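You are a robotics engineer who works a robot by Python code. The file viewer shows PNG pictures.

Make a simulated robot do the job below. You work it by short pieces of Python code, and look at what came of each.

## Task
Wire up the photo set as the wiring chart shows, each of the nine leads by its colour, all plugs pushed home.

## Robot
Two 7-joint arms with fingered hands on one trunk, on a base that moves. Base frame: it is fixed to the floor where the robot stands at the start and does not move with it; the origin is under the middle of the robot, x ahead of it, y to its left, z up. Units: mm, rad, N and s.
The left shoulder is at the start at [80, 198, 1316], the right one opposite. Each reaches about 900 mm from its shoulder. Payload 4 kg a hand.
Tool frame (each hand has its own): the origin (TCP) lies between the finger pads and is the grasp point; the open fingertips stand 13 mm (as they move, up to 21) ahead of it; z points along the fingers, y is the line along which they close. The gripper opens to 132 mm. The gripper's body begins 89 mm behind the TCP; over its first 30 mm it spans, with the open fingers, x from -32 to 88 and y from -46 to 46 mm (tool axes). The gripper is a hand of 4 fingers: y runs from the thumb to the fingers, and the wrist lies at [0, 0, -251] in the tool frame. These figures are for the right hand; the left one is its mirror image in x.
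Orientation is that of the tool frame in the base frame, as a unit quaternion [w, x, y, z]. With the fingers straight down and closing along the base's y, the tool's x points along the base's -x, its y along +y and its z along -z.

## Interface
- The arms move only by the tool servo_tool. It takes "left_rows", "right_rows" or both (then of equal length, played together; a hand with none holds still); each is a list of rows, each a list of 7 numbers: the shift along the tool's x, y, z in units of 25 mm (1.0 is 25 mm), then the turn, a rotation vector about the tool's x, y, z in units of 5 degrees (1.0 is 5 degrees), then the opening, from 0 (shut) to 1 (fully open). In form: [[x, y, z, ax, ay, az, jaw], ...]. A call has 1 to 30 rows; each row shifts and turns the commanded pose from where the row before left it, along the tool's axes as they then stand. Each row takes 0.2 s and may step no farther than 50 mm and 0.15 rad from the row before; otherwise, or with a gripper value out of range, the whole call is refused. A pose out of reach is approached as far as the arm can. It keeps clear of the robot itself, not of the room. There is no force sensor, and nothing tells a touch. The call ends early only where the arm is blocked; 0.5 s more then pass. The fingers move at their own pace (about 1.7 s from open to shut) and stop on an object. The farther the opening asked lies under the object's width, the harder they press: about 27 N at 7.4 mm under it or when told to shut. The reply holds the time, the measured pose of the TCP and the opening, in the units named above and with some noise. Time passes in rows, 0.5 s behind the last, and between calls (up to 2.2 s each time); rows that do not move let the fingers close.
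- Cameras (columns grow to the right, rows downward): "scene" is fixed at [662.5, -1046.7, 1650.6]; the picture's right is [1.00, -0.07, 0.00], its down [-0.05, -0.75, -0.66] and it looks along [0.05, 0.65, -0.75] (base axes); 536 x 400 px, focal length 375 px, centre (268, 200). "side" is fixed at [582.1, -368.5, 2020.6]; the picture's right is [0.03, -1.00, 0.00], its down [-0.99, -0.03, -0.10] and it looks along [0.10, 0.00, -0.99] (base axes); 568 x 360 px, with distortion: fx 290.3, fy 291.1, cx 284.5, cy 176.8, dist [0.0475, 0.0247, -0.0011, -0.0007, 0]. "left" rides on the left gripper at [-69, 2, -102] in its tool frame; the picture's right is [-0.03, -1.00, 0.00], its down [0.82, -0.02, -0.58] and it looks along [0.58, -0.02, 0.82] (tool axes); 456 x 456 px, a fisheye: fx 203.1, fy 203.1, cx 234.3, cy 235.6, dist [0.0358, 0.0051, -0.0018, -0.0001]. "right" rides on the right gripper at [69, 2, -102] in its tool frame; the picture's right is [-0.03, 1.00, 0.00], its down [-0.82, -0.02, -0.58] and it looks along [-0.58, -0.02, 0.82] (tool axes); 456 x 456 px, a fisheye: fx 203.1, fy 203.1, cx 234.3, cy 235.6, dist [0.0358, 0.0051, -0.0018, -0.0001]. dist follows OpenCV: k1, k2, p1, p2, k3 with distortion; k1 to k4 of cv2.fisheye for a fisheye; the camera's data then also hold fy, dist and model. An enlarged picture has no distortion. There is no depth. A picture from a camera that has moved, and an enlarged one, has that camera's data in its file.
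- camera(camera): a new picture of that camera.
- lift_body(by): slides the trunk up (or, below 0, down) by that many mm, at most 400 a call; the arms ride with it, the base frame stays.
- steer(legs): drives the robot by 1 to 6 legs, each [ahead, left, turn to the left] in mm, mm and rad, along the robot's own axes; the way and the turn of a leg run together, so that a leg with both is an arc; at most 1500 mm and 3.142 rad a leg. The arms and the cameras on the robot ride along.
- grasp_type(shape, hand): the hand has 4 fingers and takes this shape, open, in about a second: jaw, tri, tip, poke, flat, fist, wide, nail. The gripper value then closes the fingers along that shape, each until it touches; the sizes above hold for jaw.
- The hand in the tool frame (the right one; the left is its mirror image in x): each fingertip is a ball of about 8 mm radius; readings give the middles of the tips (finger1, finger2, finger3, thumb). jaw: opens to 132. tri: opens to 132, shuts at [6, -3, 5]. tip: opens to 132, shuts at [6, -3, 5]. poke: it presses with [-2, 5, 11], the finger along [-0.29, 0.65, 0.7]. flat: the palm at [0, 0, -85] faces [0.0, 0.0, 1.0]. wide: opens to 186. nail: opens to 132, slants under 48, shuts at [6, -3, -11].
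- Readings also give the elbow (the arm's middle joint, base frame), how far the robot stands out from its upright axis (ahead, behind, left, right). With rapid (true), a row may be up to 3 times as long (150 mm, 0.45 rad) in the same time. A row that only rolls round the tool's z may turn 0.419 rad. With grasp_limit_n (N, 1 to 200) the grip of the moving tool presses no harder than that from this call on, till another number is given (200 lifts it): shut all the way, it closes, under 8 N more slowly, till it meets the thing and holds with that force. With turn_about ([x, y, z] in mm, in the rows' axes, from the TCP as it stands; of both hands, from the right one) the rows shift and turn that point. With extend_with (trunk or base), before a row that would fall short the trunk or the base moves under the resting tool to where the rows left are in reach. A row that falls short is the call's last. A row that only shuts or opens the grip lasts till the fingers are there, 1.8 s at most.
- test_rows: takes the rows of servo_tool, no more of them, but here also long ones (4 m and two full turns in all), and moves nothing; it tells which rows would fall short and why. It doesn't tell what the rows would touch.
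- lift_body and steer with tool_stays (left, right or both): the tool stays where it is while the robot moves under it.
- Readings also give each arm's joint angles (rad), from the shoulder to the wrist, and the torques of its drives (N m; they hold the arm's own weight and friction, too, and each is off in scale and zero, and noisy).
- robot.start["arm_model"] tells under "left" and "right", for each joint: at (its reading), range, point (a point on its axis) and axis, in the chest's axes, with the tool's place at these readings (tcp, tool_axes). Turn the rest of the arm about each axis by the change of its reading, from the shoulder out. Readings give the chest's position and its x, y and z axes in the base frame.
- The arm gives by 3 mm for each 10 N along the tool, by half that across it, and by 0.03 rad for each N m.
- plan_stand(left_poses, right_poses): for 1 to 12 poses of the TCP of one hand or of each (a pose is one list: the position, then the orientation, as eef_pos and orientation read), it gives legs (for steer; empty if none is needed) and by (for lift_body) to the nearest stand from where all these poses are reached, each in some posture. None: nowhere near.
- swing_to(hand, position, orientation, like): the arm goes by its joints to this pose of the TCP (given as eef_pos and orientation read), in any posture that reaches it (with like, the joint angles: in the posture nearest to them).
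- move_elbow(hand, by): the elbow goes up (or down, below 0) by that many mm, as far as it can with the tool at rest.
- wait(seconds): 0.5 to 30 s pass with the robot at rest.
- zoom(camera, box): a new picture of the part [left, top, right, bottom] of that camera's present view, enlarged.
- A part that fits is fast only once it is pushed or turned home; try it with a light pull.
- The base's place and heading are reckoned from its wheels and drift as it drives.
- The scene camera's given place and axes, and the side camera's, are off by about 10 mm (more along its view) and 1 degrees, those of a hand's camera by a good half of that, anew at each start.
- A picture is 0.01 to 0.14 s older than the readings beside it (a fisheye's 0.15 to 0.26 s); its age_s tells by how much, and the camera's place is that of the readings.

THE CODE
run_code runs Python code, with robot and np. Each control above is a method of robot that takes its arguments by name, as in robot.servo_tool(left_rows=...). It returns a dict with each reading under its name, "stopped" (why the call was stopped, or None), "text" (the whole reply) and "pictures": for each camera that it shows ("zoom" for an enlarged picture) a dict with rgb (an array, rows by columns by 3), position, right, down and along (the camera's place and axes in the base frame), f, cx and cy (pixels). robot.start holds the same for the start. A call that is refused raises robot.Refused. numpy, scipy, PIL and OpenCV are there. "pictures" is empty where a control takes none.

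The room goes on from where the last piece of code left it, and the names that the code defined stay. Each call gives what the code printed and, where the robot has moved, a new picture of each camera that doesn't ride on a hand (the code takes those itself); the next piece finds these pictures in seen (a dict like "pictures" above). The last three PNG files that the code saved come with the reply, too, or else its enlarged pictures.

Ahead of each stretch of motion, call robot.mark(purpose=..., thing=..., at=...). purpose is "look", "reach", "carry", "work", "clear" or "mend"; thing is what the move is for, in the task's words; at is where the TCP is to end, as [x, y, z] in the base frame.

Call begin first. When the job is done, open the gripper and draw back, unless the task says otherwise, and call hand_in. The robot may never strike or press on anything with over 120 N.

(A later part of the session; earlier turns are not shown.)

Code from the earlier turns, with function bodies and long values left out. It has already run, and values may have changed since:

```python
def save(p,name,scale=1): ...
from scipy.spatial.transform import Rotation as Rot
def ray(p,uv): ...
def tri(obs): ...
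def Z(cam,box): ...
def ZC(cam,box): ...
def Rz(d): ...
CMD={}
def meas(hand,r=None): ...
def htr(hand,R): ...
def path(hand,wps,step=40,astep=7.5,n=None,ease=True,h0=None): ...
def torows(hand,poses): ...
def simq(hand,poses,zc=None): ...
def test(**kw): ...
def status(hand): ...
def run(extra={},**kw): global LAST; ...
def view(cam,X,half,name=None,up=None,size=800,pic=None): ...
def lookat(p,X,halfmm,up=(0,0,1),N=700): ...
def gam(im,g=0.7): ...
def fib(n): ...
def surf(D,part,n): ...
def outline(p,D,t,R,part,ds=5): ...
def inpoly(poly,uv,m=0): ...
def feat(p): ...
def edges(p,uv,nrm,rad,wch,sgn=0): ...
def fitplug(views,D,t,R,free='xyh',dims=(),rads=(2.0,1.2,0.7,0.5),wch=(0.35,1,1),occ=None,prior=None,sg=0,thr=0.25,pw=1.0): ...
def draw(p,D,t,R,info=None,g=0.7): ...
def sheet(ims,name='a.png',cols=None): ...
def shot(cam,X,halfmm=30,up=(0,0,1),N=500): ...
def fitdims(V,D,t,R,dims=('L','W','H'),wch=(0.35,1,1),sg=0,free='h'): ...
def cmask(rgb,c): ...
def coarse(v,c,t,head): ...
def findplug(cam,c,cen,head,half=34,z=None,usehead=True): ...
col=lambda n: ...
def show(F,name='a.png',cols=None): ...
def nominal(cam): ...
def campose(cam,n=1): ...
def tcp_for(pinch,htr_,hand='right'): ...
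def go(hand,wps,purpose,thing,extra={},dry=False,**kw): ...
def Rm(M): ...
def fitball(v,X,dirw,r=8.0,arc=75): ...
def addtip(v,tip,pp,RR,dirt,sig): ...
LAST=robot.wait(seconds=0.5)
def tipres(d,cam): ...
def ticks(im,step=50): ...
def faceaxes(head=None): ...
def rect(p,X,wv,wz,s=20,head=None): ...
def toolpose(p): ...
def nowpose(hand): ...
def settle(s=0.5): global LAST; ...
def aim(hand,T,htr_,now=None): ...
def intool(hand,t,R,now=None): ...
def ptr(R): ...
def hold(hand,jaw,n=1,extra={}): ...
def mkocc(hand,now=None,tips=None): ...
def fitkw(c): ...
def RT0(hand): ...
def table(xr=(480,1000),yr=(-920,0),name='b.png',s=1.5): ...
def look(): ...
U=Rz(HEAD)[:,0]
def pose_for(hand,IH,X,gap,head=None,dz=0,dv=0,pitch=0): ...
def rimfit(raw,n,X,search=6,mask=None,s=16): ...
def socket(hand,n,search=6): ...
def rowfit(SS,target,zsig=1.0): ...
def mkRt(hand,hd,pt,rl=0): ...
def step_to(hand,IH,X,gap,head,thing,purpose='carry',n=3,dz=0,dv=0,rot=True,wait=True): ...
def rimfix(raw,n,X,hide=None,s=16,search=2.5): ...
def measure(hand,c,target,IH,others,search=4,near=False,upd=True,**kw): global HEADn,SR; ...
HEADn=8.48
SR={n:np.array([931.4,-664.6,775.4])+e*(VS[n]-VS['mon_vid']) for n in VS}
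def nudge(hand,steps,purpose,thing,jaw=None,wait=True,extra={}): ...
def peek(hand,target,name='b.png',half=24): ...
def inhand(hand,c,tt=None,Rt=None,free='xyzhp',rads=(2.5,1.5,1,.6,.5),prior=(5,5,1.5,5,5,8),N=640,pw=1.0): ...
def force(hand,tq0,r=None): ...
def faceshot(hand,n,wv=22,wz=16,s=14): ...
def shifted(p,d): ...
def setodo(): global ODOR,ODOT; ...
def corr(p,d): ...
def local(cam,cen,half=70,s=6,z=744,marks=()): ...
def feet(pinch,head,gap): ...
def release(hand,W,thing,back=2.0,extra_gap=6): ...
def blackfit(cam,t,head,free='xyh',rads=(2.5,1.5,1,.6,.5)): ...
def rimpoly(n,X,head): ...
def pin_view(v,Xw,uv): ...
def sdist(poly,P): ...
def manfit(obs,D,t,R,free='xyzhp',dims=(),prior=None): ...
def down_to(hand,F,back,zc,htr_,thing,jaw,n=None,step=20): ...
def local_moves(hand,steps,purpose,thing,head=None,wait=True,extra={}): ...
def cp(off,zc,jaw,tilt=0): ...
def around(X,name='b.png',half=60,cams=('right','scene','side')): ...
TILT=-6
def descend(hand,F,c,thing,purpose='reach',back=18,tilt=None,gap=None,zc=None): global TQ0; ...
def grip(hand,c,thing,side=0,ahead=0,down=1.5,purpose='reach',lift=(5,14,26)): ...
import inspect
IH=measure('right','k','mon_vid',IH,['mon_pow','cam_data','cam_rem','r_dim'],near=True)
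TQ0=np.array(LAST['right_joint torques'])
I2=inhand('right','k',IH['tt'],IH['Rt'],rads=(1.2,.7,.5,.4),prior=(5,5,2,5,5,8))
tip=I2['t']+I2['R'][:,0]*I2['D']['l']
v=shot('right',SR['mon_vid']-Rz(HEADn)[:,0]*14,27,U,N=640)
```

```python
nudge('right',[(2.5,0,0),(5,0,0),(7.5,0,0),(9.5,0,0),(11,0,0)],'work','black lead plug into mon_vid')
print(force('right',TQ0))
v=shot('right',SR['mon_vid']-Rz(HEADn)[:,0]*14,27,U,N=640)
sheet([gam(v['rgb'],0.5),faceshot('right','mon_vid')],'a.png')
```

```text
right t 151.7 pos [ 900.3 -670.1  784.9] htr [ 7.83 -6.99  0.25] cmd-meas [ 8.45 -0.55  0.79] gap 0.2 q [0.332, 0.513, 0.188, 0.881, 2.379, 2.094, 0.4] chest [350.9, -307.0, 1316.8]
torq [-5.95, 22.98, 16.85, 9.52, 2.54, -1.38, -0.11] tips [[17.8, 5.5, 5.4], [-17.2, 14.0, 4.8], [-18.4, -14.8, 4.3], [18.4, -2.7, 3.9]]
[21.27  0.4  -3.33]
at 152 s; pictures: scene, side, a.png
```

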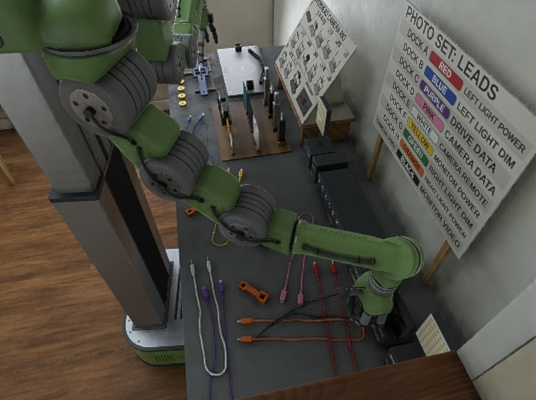

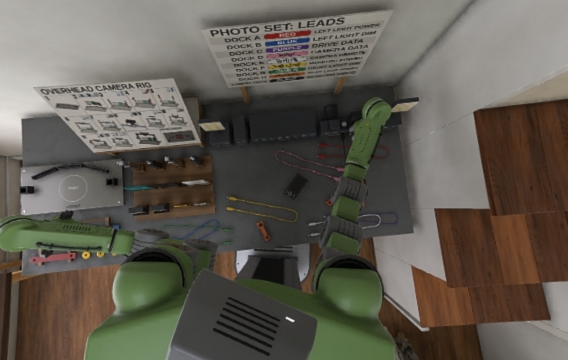

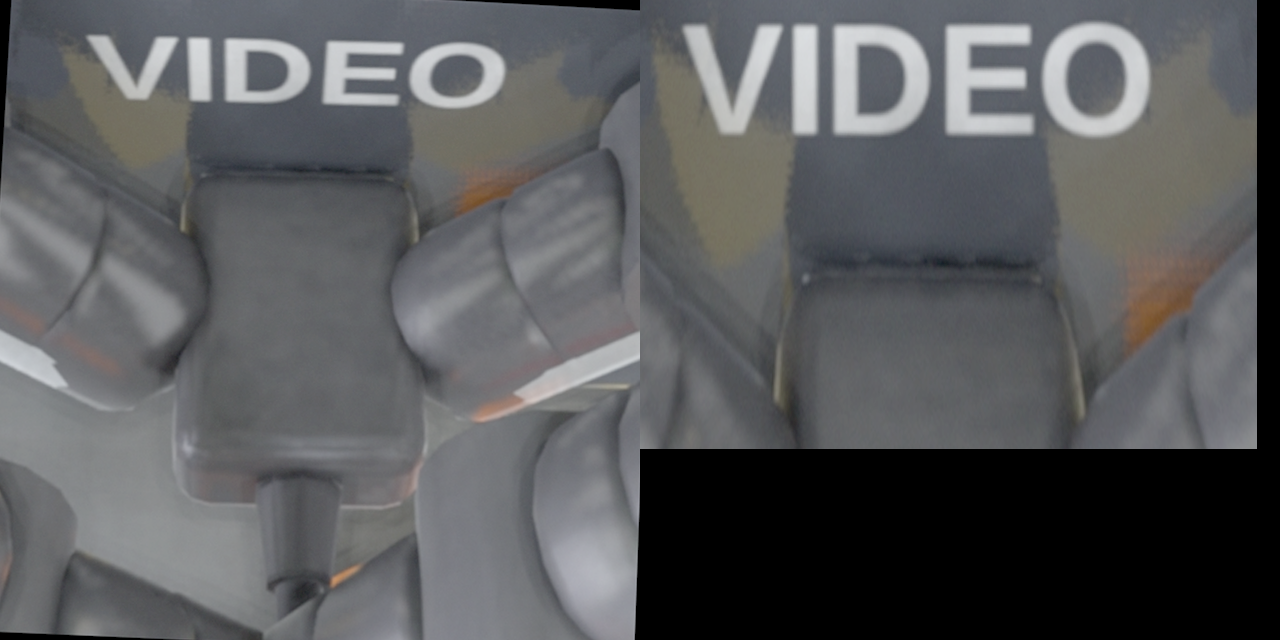

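```python
nudge('right',[(-4,0,0),(-8,0,0),(-11,0,0),(-13,0,0)],'work','black lead plug in mon_vid, light pull')
print(force('right',TQ0))
v=shot('right',SR['mon_vid']-Rz(HEADn)[:,0]*14,27,U,N=640)
sheet([gam(v['rgb'],0.5),faceshot('right','mon_vid')],'a.png')
```

```text
right t 153.3 pos [ 900.  -670.6  786.5] htr [ 7.94 -6.65  0.23] cmd-meas [-4.11 -1.98 -0.81] gap 0.2 q [0.339, 0.463, 0.223, 0.93, 2.36, 2.129, 0.368] chest [358.7, -306.1, 1316.7]
torq [0.86, 15.23, 10.04, 4.14, -1.13, 0.51, -0.01] tips [[17.8, 5.5, 5.4], [-17.2, 14.0, 4.8], [-18.4, -14.8, 4.3], [18.4, -2.7, 3.9]]
[-5.34 -1.55  2.49]
at 153 s; pictures: scene, side, a.png
```

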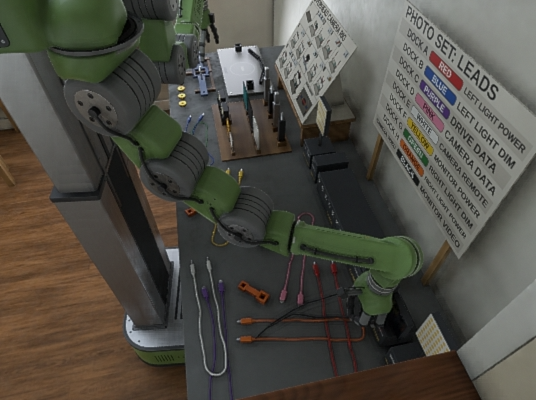

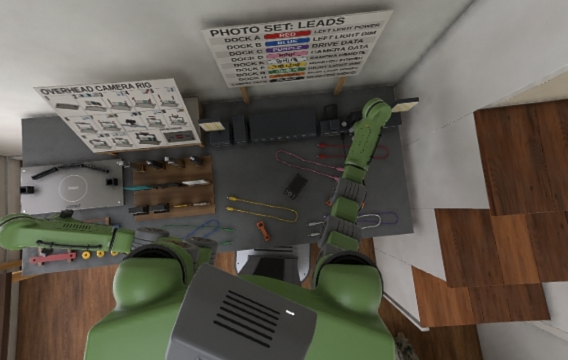

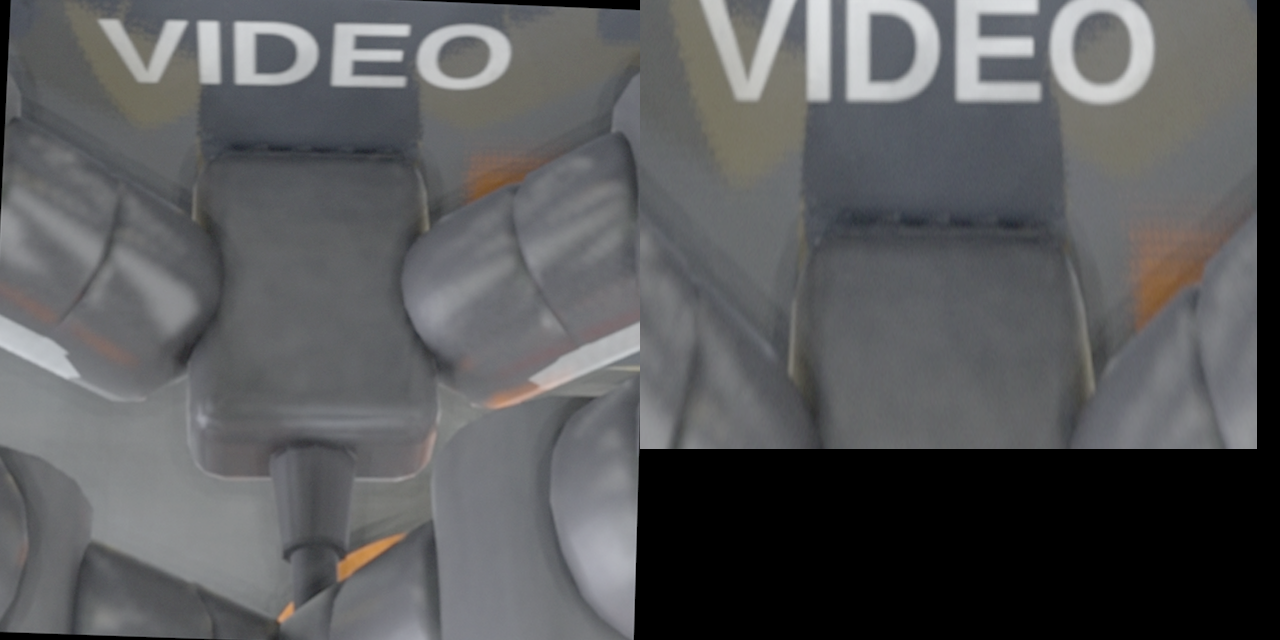

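```python
j=(19.7+6)/132
nudge('right',[(3.2,0,0),(3.2,0,0),(3.2,0,0,j),(3.2,0,0,j),(3.2,0,0,j)],'clear','black lead plug in mon_vid')
print(force('right',TQ0))
v=shot('right',SR['mon_vid']-Rz(HEADn)[:,0]*14,27,U,N=640)
sheet([gam(v['rgb'],0.5),faceshot('right','mon_vid')],'a.png')
table(xr=(480,1000),yr=(-920,-250),s=2.2)
```

```text
right t 155.4 pos [ 901.9 -670.7  787.4] htr [ 7.82 -6.54  0.22] cmd-meas [-2.84 -1.41 -1.71] gap 26.3 q [0.337, 0.478, 0.215, 0.916, 2.365, 2.121, 0.377] chest [355.9, -306.6, 1316.9]
torq [-1.6, 15.43, 11.13, 4.53, 0.08, 0.36, -0.11] tips [[18.6, 20.8, 4.8], [-18.3, 21.0, 5.0], [-18.5, -20.1, 5.2], [18.6, -21.4, 4.5]]
[ 0.98  0.43 -0.79]
at 155 s; pictures: scene, side, a.png, b.png
```

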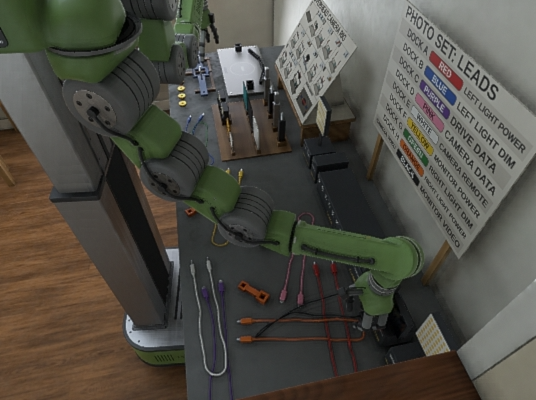

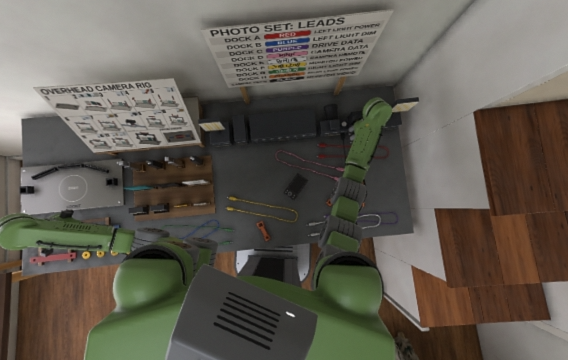

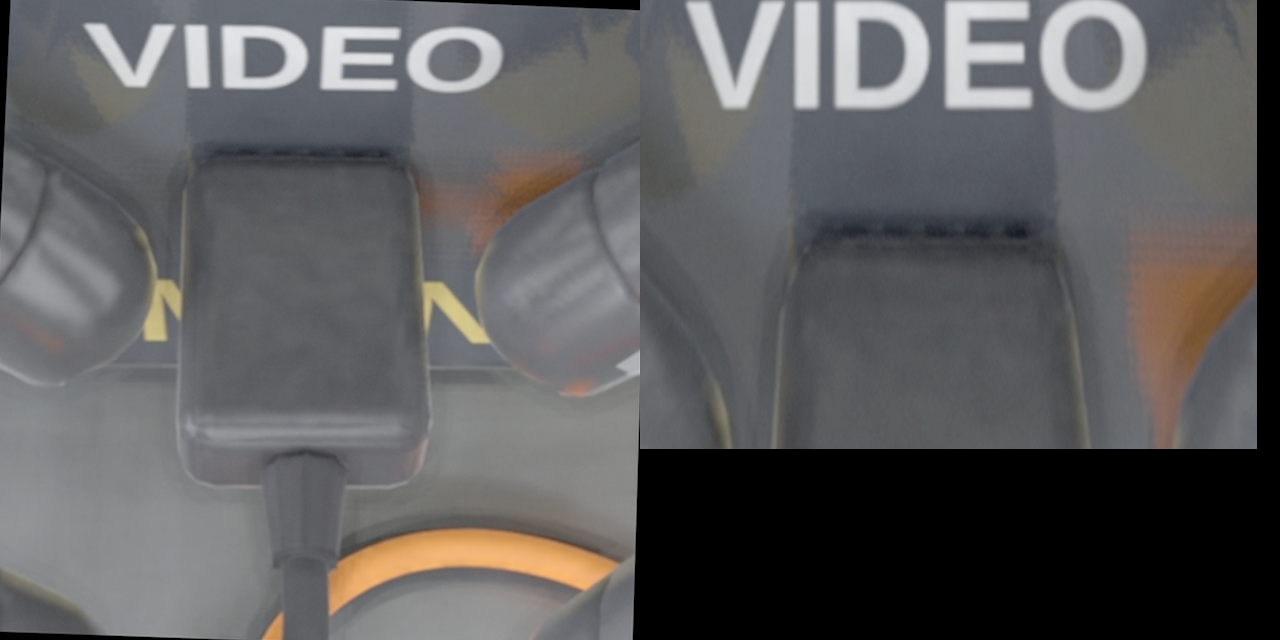

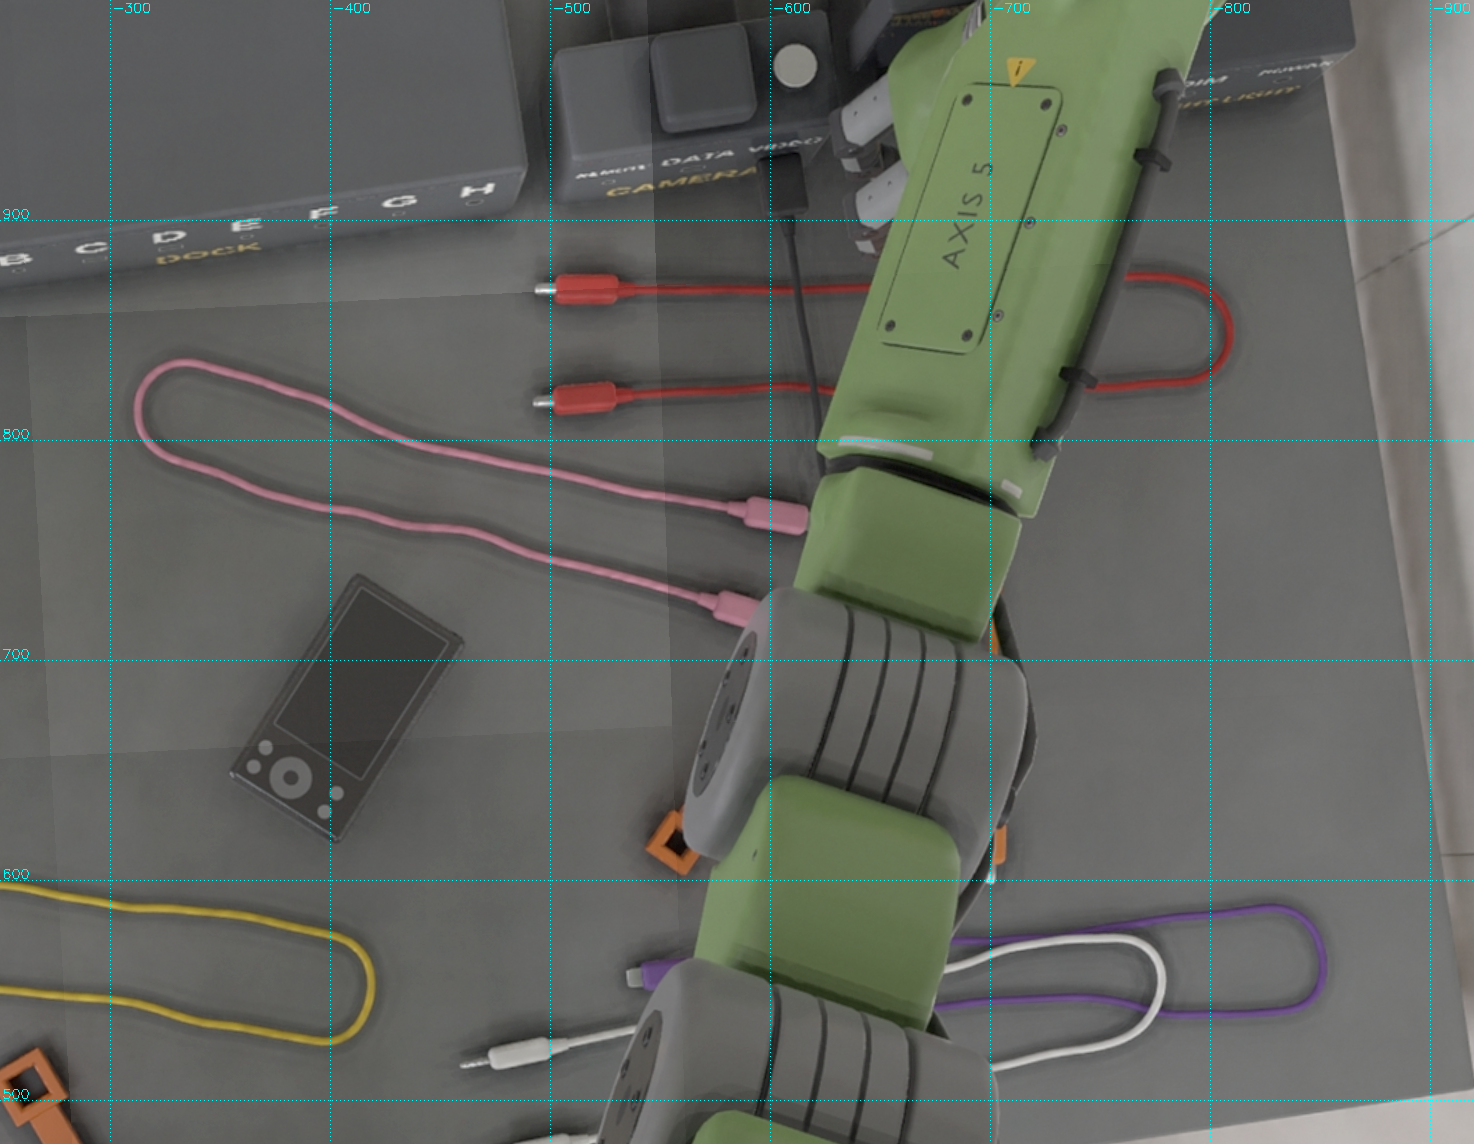

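```python
def hov(hand,cen,head,h=42,back=4,tilt=None):
    tilt=TILT if tilt is None else tilt
    P=np.r_[np.array(cen[:2],float)-Rz(head)[:2,0]*back,748+h]; return tcp_for(P,(head,tilt,0),hand),(head,tilt,0)
p,R,j=CMD['right']; a=htr('right',R)
T,A_=hov('right',(819,-515),93)
go('right',[(p+[0,0,14],a,j),(p+[-6,0,32],a,j),(np.array([850,-640,838.]),(35,-6,0),j),(T+[0,-10,22],(85,-6,0),21/132),(T,A_,21/132)],'reach','red lead plug')
settle()
F=findplug('right','r',(819,-515),93); print(F['cen'],F['head'],F['inf']['rms']); show([F])
table(xr=(560,1000),yr=(-920,-450),s=2.6)
save(dict(rgb=gam(Z('scene',[290,270,400,380])['rgb'])),'c.png',2)
```

```text
right t 158.8 pos [ 821.7 -534.6  798.5] htr [92.92 -6.08 -0.09] cmd-meas [-1.58 -1.75 -1.65] gap 19.8 q [0.026, -0.19, 0.656, 1.321, 2.244, 2.222, -0.876] chest [356.0, -306.3, 1317.0]
[ 820.09 -516.85  746.  ] 94.79027347333493 0.05820389894647749
at 159 s; pictures: scene, side, a.png, b.png, c.png
```

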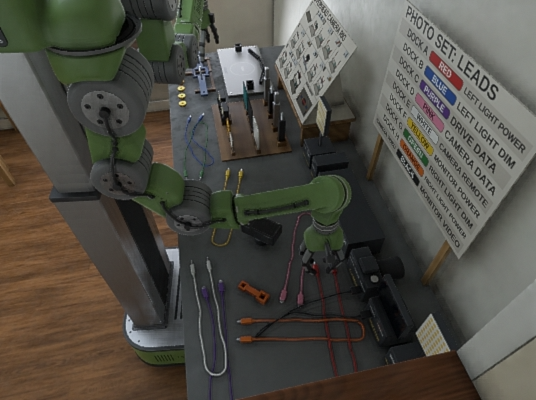

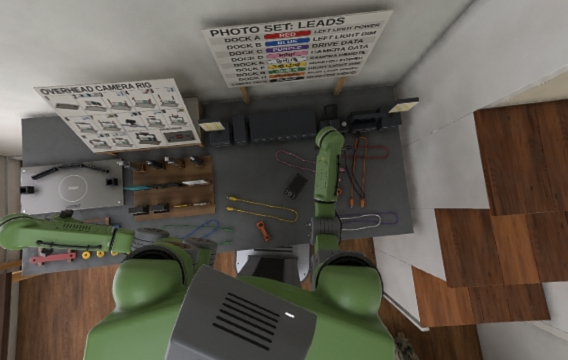

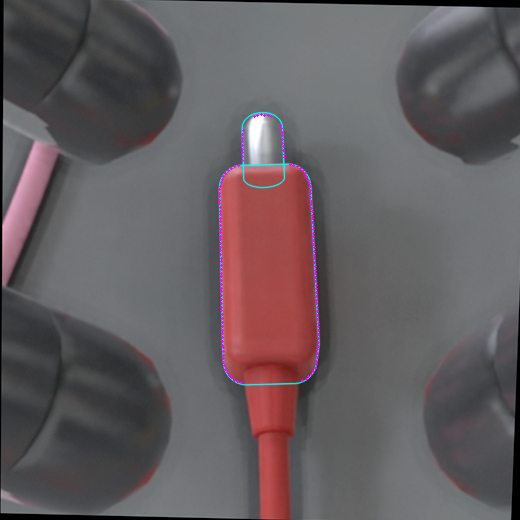

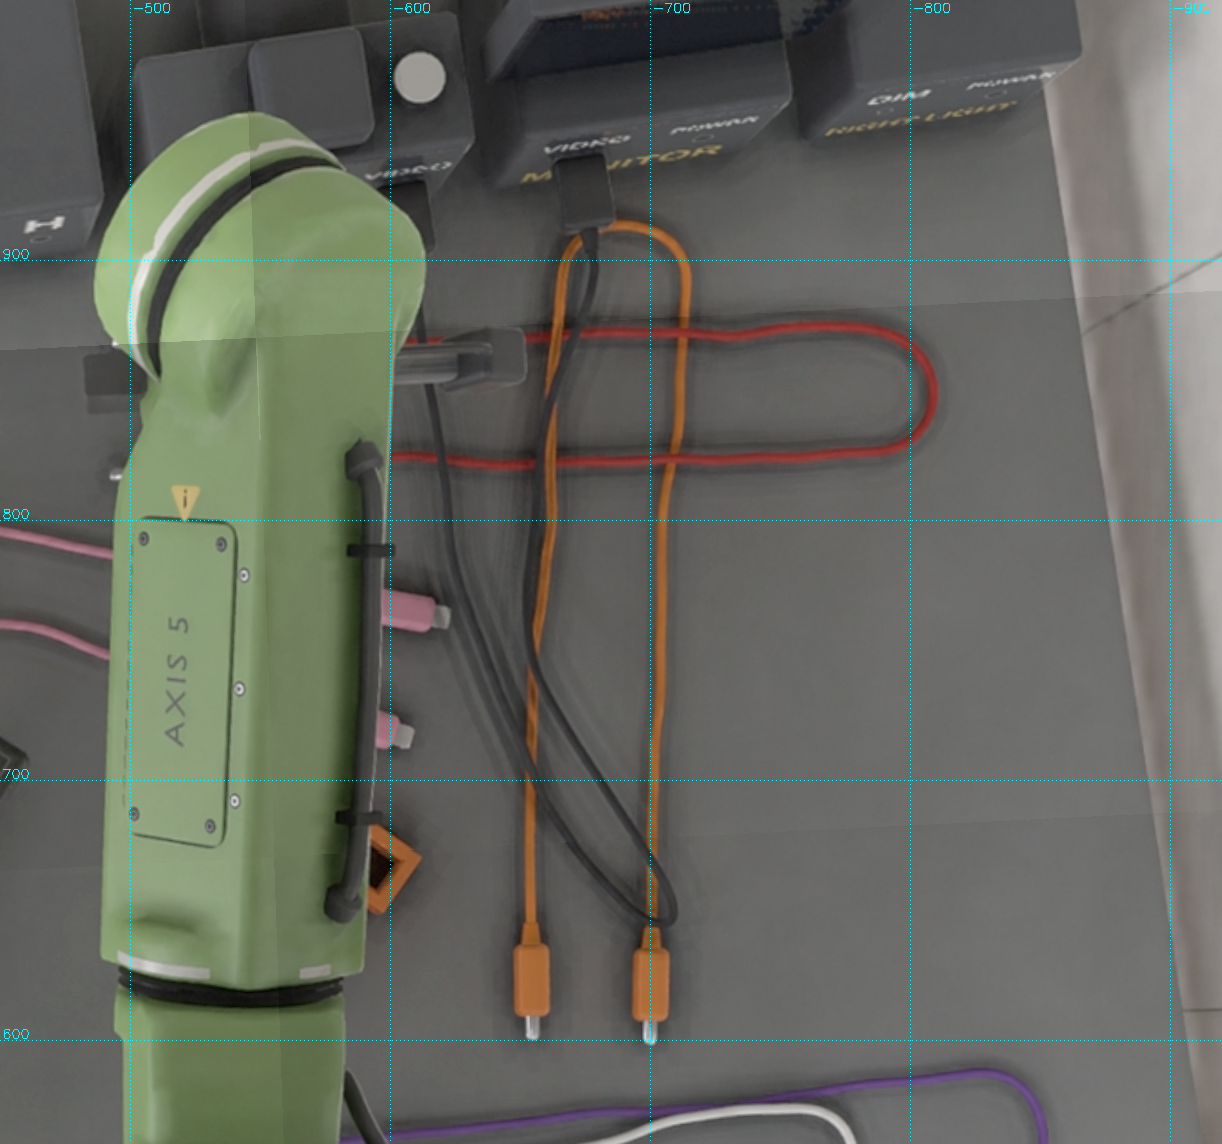

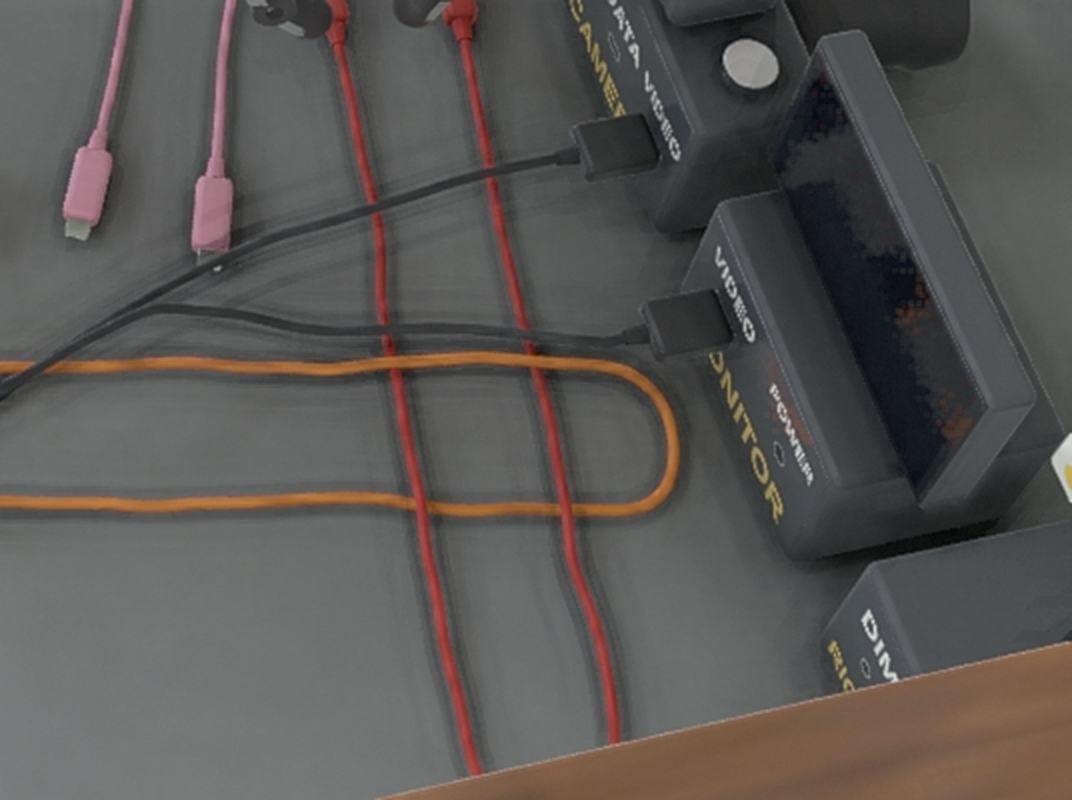

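```python
descend('right',F,'r','red lead plug',zc=749)
F2=findplug('right','r',F['cen'],F['head']); print(F2['cen'],F2['head'],F2['inf']['rms']); 
tt,Rt=intool('right',F2['t'],F2['R'],nowpose('right')); print(tt,ptr(RT0('right')@Rt), LAST['right_fingertips'])
show([F2])
```

```text
right t 160.6 pos [ 819.5 -538.1  756.6] htr [94.63 -6.09  0.  ] cmd-meas [-0.05 -2.64 -2.74] gap 20.2 q [0.037, -0.145, 0.545, 1.278, 2.347, 2.047, -0.806] chest [354.4, -304.7, 1317.5]
force [ 0.73 -0.06 -4.65]
[ 819.9  -514.37  746.  ] 94.7661450015296 0.06388564063691568
[-37.34  -0.43   7.43] [-0.    6.06  0.06] [[17.6, 17.0, 6.0], [-18.2, 19.9, 5.2], [-17.8, -19.2, 4.7], [17.9, -18.9, 6.1]]
at 161 s; pictures: scene, side, a.png
```

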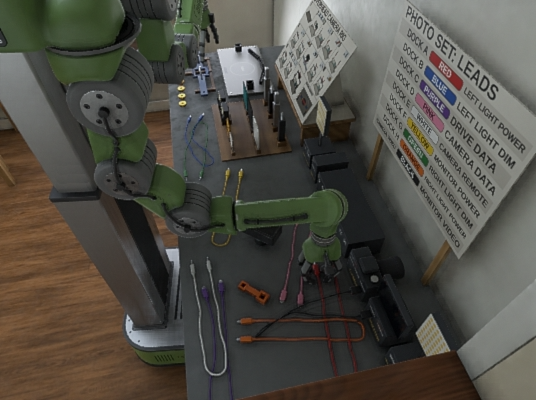

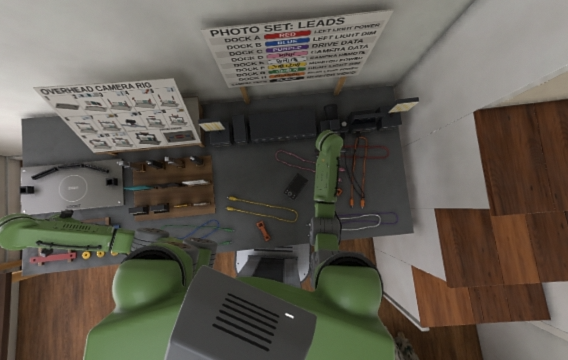

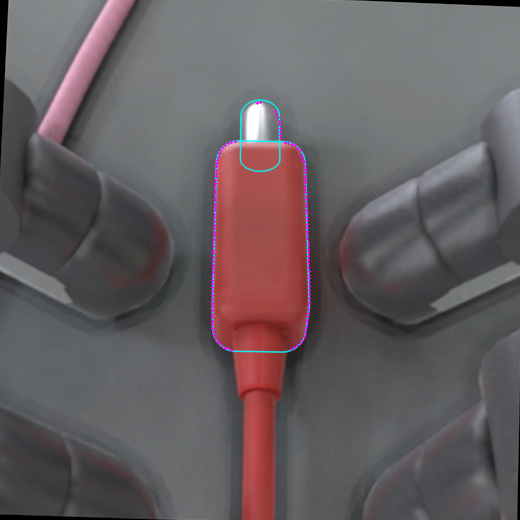

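```python
grip('right','r','red lead plug',down=-0.5)
IH=inhand('right','r',np.array([-36.5,0,7.0]),mkRt('right',0,6))
sheet([draw(IH['v'],IH['D'],IH['t'],IH['R'],IH['inf'],0.6)],'a.png')
```

```text
right t 162.5 pos [ 821.4 -538.2  756.9] htr [94.62 -6.09 -0.16] cmd-meas [-1.95 -2.54 -2.54] gap 5.7 q [0.038, -0.147, 0.545, 1.279, 2.349, 2.047, -0.806] chest [354.4, -304.6, 1317.4]
force [-1.34 -0.35 -2.57] [[17.4, 10.4, 5.1], [-17.7, 12.2, 5.0], [-17.7, -11.9, 5.8], [18.5, -10.3, 6.0]]
right t 164.9 pos [ 822.  -539.5  781.1] htr [94.79 -6.16  0.1 ] cmd-meas [-2.55 -1.24 -0.74] gap 2.2 q [0.04, -0.169, 0.609, 1.302, 2.29, 2.145, -0.873] chest [355.9, -305.7, 1316.4]
[[18.2, 4.8, 4.8], [-17.8, 10.5, 5.0], [-17.7, -10.0, 4.8], [18.0, -4.3, 3.7]]
in hand [-37.99   0.46   6.98] hpr [-0.51  5.91  0.05] sd [0.42 0.05 0.5  0.25 1.16] rms 0.068 89
at 165 s; pictures: scene, side, a.png
```

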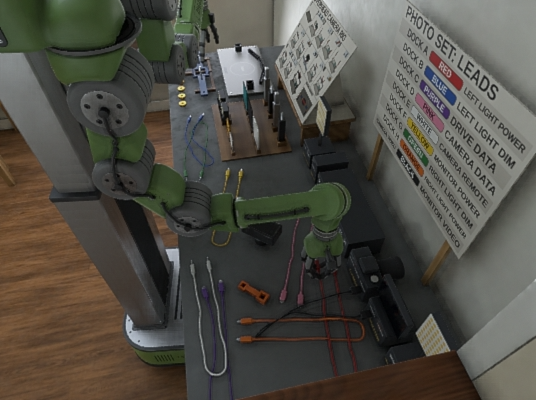

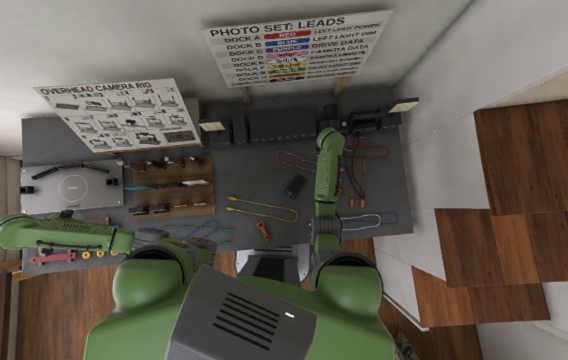

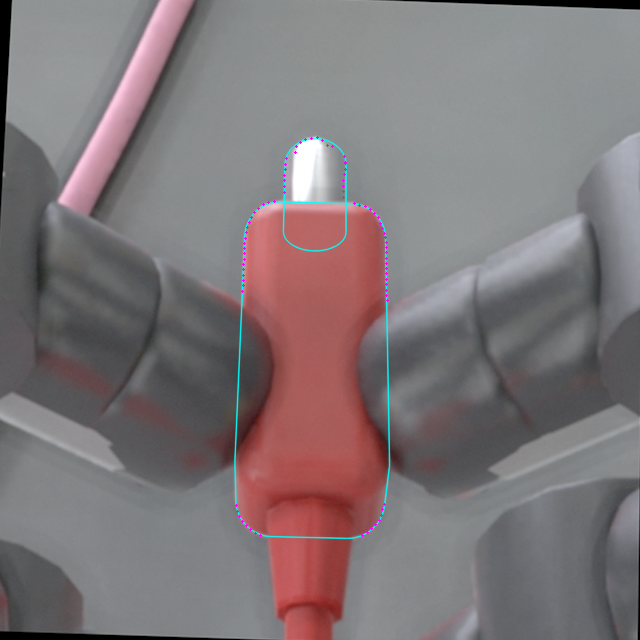

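```python
T,A_=pose_for('right',IH,SR['l_pow'],-9.2-10,HEADn); print(T,A_)
T2,A2=pose_for('right',IH,SR['l_pow'],20,HEADn); print(T2,A2)
p,R,j=CMD['right']
wps=[(np.array([818,-400,812.]),(60,-6,0),0),(np.array([790,-200,805.]),(20,-6,0),0),(T2,A2,0),(T,A_,0)]
go('right',wps,'carry','red',dry=True)
v1=ZC('side',[170,115,255,169]); v2=ZC('scene',[255,85,345,175])
sheet([gam(v1['rgb'],0.55),gam(v2['rgb'],0.55)],'a.png')
table(xr=(600,950),yr=(-250,100),s=3)
```

```text
[814.04 -62.86 785.61] [ 9.07 -5.91  0.  ]
[775.28 -68.69 785.61] [ 9.07 -5.91  0.  ]
right hand would fall short: row 16, 17 (row 16: the arm is stretched; short by 7.0 mm and 0.0 rad; the last pose is in reach with the trunk moved by -50.0 mm; with extend_with the robot looks for a place from which the rows are in reach)
right fingertips at the last pose, as now bent (base frame): [[796.0, -59.0, 783.0], [831.0, -47.0, 779.0], [834.0, -68.0, 779.0], [798.0, -68.0, 784.0]]
[[ 0.02 -0.17  0.61  1.31  2.28  2.18 -0.81  0.1 ]
 [-0.19 -0.11  0.62  1.3   2.16  2.37 -0.37  0.01]
 [-0.39  0.03  0.52  1.26  2.15  2.44  0.16  0.01]
 [-0.58  0.22  0.35  1.21  2.24  2.4   0.76  0.01]
 [-0.76  0.52  0.13  1.01  2.44  2.17  1.34  0.04]
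 [-0.83  1.14 -0.22  0.31  2.76  1.54  1.79  3.42]]
Traceback (most recent call last):
  File "code103", line 8, in <module>
    table(xr=(600,950),yr=(-250,100),s=3)
    ~~~~~^^^^^^^^^^^^^^^^^^^^^^^^^^^^^^^^
  File "code33", line 30, in table
    Image.fromarray(topmap(T,xr,yr,744,s)).save(name)
                    ~~~~~~^^^^^^^^^^^^^^^
  File "code8", line 21, in topmap
    r=int((xr[1]-x)*s); out[r,::4]=(0,255,255); cv2.putText(out,str(x),(2,r-2),0,0.45,(0,255,255),1)
                        ~~~^^^^^^^
IndexError: index 1050 is out of bounds for axis 0 with size 1050
at 165 s; pictures: scene, side, a.png
```

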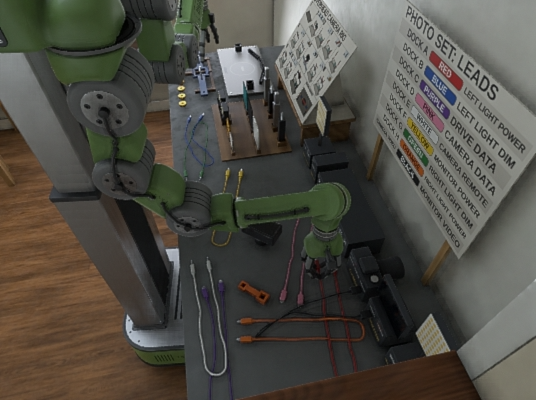

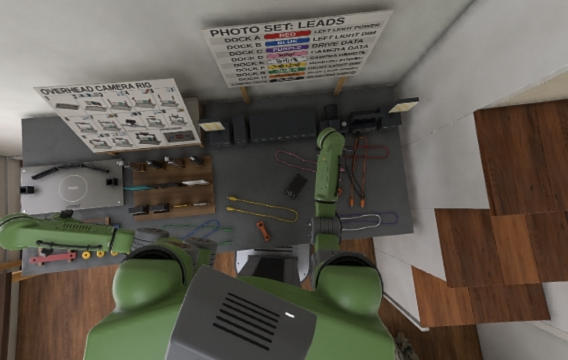

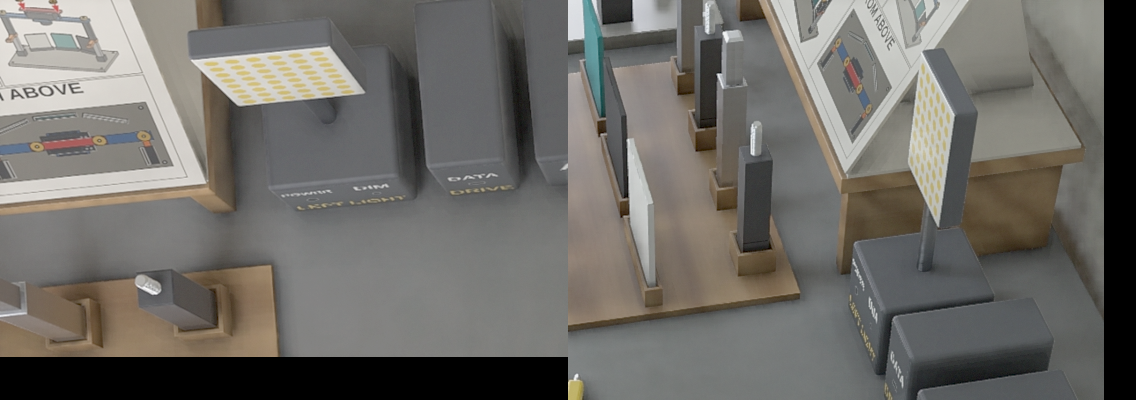

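```python
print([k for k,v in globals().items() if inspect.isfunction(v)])
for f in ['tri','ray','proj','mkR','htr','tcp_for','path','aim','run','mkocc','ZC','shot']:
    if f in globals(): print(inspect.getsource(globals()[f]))
p,Q=nowpose('right')
s1=shot('scene',p+[0,0,45],95,(0,0,1),N=700); s2=shot('right',p+[0,0,15],80,-Q[:,0],N=700)
sheet([gam(s1['rgb'],0.55),gam(s2['rgb'],0.55)],'a.png')
```

```text
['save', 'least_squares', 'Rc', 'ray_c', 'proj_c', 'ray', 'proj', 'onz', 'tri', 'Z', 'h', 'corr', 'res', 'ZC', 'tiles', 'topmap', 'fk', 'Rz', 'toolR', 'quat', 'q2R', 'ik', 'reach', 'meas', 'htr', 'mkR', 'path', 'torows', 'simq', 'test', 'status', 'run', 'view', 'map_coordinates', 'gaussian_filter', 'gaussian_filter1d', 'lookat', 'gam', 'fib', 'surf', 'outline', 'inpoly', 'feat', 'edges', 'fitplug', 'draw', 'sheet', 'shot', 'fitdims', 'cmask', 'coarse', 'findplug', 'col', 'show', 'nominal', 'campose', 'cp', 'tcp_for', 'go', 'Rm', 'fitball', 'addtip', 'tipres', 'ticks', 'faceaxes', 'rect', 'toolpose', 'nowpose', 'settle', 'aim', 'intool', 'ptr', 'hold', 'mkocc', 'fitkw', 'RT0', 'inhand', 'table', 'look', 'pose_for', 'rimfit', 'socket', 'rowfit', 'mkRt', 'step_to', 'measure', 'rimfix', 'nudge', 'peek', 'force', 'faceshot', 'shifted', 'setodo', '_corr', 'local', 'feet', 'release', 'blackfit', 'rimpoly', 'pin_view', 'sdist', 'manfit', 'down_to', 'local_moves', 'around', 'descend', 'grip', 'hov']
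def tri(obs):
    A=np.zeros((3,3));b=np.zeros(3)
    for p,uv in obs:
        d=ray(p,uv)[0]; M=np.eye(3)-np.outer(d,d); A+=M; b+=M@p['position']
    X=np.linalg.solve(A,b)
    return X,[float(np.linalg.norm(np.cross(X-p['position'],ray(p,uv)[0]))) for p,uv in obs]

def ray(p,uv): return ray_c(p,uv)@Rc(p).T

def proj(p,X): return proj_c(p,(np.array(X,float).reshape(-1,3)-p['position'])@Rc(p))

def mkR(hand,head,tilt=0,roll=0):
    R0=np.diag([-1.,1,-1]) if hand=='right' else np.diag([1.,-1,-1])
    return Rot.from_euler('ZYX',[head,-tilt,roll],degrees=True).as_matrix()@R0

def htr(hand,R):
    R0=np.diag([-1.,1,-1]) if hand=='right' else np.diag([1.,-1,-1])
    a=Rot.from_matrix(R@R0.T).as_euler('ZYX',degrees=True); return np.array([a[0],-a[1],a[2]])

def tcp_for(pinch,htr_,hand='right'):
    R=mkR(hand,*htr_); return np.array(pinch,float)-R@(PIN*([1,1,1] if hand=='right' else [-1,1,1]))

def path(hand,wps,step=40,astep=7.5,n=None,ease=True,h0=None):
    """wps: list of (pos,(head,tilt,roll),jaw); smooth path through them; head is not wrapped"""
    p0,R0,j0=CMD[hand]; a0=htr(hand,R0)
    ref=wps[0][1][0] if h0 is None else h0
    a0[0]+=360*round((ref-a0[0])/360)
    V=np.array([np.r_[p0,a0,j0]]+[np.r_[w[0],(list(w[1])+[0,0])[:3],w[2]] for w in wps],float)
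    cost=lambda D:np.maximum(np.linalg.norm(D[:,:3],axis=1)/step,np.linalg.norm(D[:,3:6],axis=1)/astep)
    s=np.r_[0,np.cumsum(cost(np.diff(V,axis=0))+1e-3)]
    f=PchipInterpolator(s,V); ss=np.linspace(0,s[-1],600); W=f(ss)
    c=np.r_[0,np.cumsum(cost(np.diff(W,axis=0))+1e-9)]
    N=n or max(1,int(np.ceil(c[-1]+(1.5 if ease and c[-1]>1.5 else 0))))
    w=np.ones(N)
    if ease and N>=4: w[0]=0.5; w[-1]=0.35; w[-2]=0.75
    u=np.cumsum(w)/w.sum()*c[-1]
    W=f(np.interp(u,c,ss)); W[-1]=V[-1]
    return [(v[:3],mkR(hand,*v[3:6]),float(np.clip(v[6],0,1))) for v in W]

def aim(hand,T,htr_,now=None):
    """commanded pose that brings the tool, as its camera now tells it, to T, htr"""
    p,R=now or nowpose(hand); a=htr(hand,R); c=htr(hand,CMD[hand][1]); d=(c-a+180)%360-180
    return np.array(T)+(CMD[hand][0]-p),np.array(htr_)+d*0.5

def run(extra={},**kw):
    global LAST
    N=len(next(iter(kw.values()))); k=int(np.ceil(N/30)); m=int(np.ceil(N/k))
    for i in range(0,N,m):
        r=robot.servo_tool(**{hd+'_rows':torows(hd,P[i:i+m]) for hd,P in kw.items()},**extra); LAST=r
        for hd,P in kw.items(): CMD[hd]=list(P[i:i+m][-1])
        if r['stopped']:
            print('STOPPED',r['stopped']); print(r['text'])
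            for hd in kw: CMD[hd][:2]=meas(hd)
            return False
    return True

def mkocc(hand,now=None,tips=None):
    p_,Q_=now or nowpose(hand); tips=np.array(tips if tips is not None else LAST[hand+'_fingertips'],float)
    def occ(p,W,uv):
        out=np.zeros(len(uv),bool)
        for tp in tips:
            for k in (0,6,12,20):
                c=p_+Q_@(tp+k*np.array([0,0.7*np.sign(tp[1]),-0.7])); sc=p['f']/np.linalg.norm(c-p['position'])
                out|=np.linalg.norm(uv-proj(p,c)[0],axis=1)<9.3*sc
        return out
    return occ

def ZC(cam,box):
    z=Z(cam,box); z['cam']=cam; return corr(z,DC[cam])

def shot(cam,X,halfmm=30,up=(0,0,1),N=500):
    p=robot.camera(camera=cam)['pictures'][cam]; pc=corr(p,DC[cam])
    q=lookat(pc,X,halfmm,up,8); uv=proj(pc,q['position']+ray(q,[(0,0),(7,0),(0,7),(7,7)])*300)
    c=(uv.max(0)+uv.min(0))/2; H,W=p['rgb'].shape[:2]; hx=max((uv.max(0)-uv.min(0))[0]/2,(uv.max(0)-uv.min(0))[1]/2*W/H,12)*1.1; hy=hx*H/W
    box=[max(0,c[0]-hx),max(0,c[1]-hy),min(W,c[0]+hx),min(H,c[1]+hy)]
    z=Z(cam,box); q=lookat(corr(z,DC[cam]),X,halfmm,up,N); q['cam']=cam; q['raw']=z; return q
at 165 s; pictures: a.png
```

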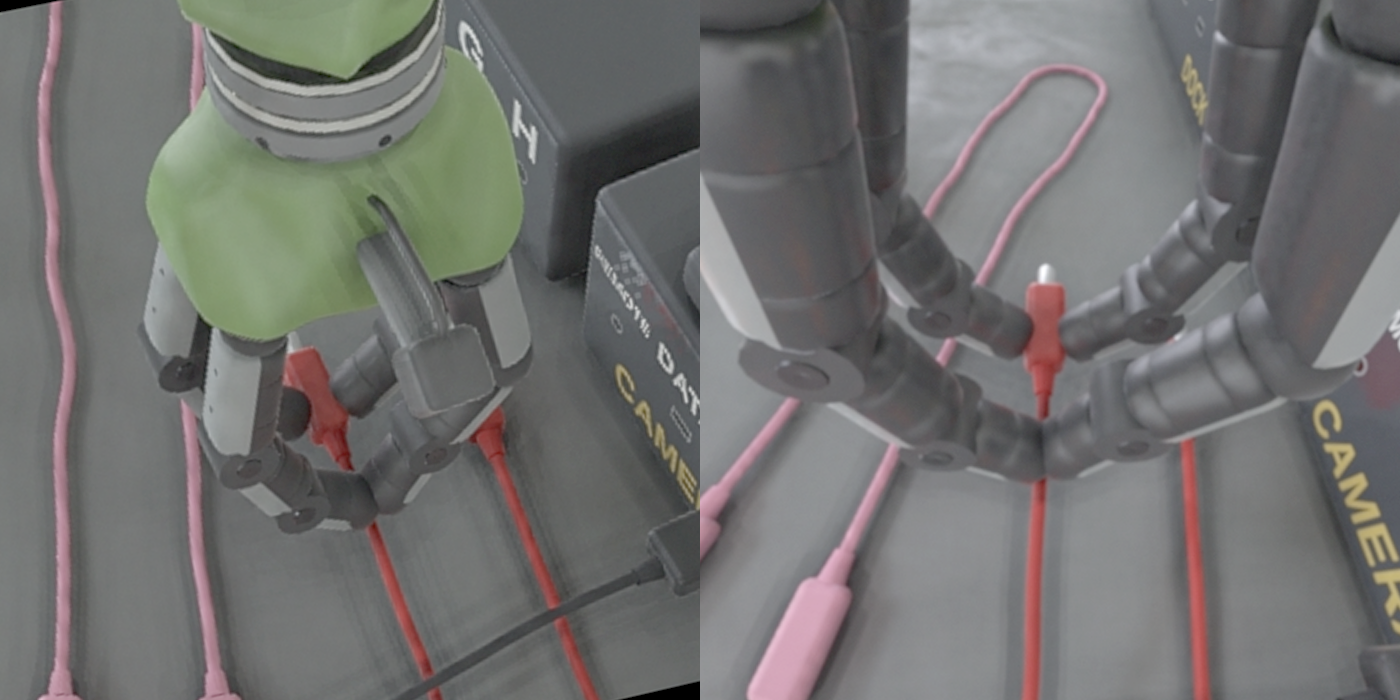

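```python
def onplane(v,uv,p,Q,x):
    d=Q.T@ray(v,uv)[0]; o=Q.T@(v['position']-p); return o+d*(x-o[0])/d[0]
for n,a,b in [('DIP-L',(298,520),(238,457)),('PIP-L',(248,467),(102,374)),('DIP-R',(436,455),(432,449))]:
    X,e=tri([(s1,a),(s2,b)]); print(n,Q.T@(X-p),np.round(e,1),onplane(s2,b,p,Q,28))
for n,b in [('fDIP-L',(236,320)),('fDIP-R',(454,324)),('fPIP-R',(545,232))]: print(n,onplane(s2,b,p,Q,-8))
for n,a,b in [('stand top',(208,186),(274,179)),('leg foot',(233,211),(275,272)),('light box',(268,190),(287,243)),('post FR',(178,297),(174,163)),('post BR',(170,270),(205,158)),('post BL',(135,272),(200,147)),('pin',(141,280),(188,123))]:
    X,e=tri([(v1,a),(v2,b)]); print(n,X,np.round(e,1),'rel',(X-SR['l_pow'])@Rz(HEADn))
print(v1['rgb'].shape,v2['rgb'].shape)
w1=shot('side',[810,-25,810],70,(1,0,0),N=700); w2=shot('scene',[810,-25,810],90,(0,0,1),N=700)
sheet([ticks(gam(w1['rgb'],0.55)),ticks(gam(w2['rgb'],0.55))],'a.png')
```

```text
DIP-L [22.21 24.5  -1.21] [0. 0.] [ 28.    21.45 -15.07]
PIP-L [ 25.63  38.45 -38.83] [0.6 0.6] [ 28.    35.82 -43.61]
DIP-R [ 23.62 -17.03 -10.46] [0.4 0.4] [ 28.   -15.07 -20.26]
fDIP-L [ -8.    27.54 -12.79]
fDIP-R [ -8.   -25.75 -13.41]
fPIP-R [ -8.   -37.1  -42.06]
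stand top [829.43  -9.94 846.77] [0.5 0.5] rel [-3.97 49.24 72.02]
leg foot [837.1    4.84 738.49] [0.9 0.9] rel [  5.81  62.72 -36.26]
light box [838.6  -35.34 803.36] [0.3 0.3] rel [ 1.32 22.76 28.61]
post FR [754.74  -1.31 859.68] [3.2 3.2] rel [-76.54  68.9   84.93]
post BR [775.54   6.14 856.86] [0.8 0.8] rel [-54.87  73.17  82.11]
post BL [774.11  29.78 849.72] [0.5 0.5] rel [-52.76  96.75  74.97]
pin [763.23  13.9  884.73] [0.1 0.1] rel [-65.88  82.68 109.98]
(357, 568, 3) (400, 536, 3)
at 165 s; pictures: a.png
```

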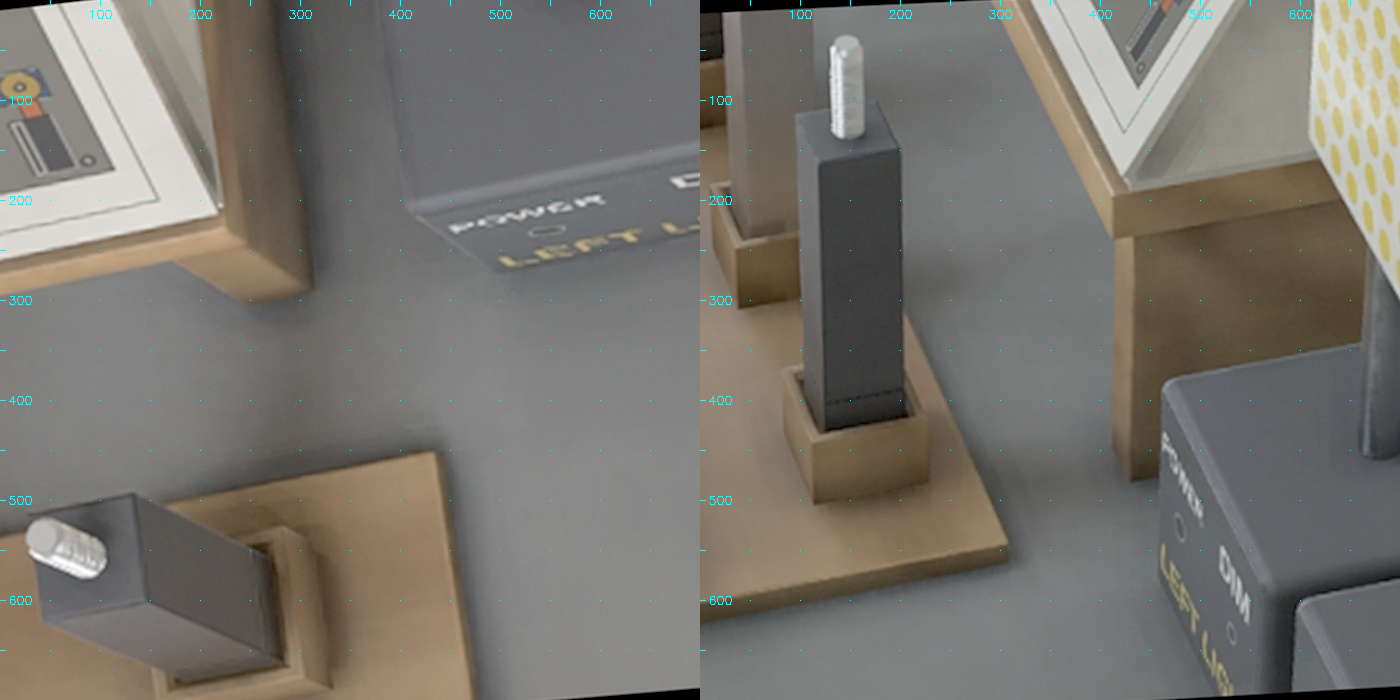

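```python
ROLL=12
def pose_for(hand,IH,X,gap,head=None,dz=0,dv=0,pitch=0):
    head=HEADn if head is None else head
    Rp=Rot.from_euler('ZYX',[head,-pitch,ROLL],degrees=True).as_matrix(); tp=X-Rp[:,0]*(gap+IH['D']['l'])+[0,0,dz]+Rz(head)[:,1]*dv
    Q=Rp@IH['Rt'].T; return tp-Q@IH['tt'],htr(hand,Q)
T,A_=pose_for('right',IH,SR['l_pow'],-9.2-10); T2,A2=pose_for('right',IH,SR['l_pow'],18); print(T2,A2)
wps=[(np.array([818,-400,812.]),(60,-6,0),0),(np.array([788,-200,805.]),(20,-6,8),0),(T2,A2,0)]
P=path('right',wps+[(T,A_,0)]); t=test(right=P); print(t['text']); print(simq('right',P)[-1])
if 'short' not in t['text']:
    go('right',wps,'carry','red lead plug to left light power',step=36); settle()
    IH=measure('right','r','l_pow',IH,['l_dim','drive','A'])
    table(xr=(620,990),yr=(-820,60),s=1.6)
```

```text
[777.59 -70.61 785.21] [10.29 -5.68 12.06]
every row is in reach
right fingertips at the last pose, as now bent (base frame): [[797.0, -61.0, 784.0], [831.0, -49.0, 781.0], [834.0, -69.0, 776.0], [799.0, -70.0, 783.0]]
[-0.75  0.83 -0.13  0.77  2.82  1.73  1.61  6.65]
right t 168.6 pos [777.9 -69.1 785.7] htr [10.17 -5.65 11.92] cmd-meas [-0.31 -1.51 -0.49] gap 2.2 q [-0.791, 0.63, 0.031, 0.901, 2.791, 1.836, 1.62] chest [357.6, -305.2, 1316.4]
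in hand [-37.93   0.47   6.72] hpr [-0.34  5.81  0.03] sd [0.41 0.05 0.5  0.26 1.1 ] rms 0.058 90
[('l_pow', 0.94, [7.77, 7.8]), ('l_dim', 0.79, [5.9, 5.85]), ('A', 0.93, [8.02, 7.98])]
row [840.5  -59.21 775.61] head 8.75 roll 0.1 sd [0.4  0.13 0.39 0.18 0.15] res [0.2, 0.9, 0.5]
socket-tip (u,v,z) [18.08 -2.63 -0.42] plug hpr [ 0.04 -0.02 11.87] hand [10.32 -5.64 11.94]
at 169 s; pictures: scene, side, a.png, b.png
```

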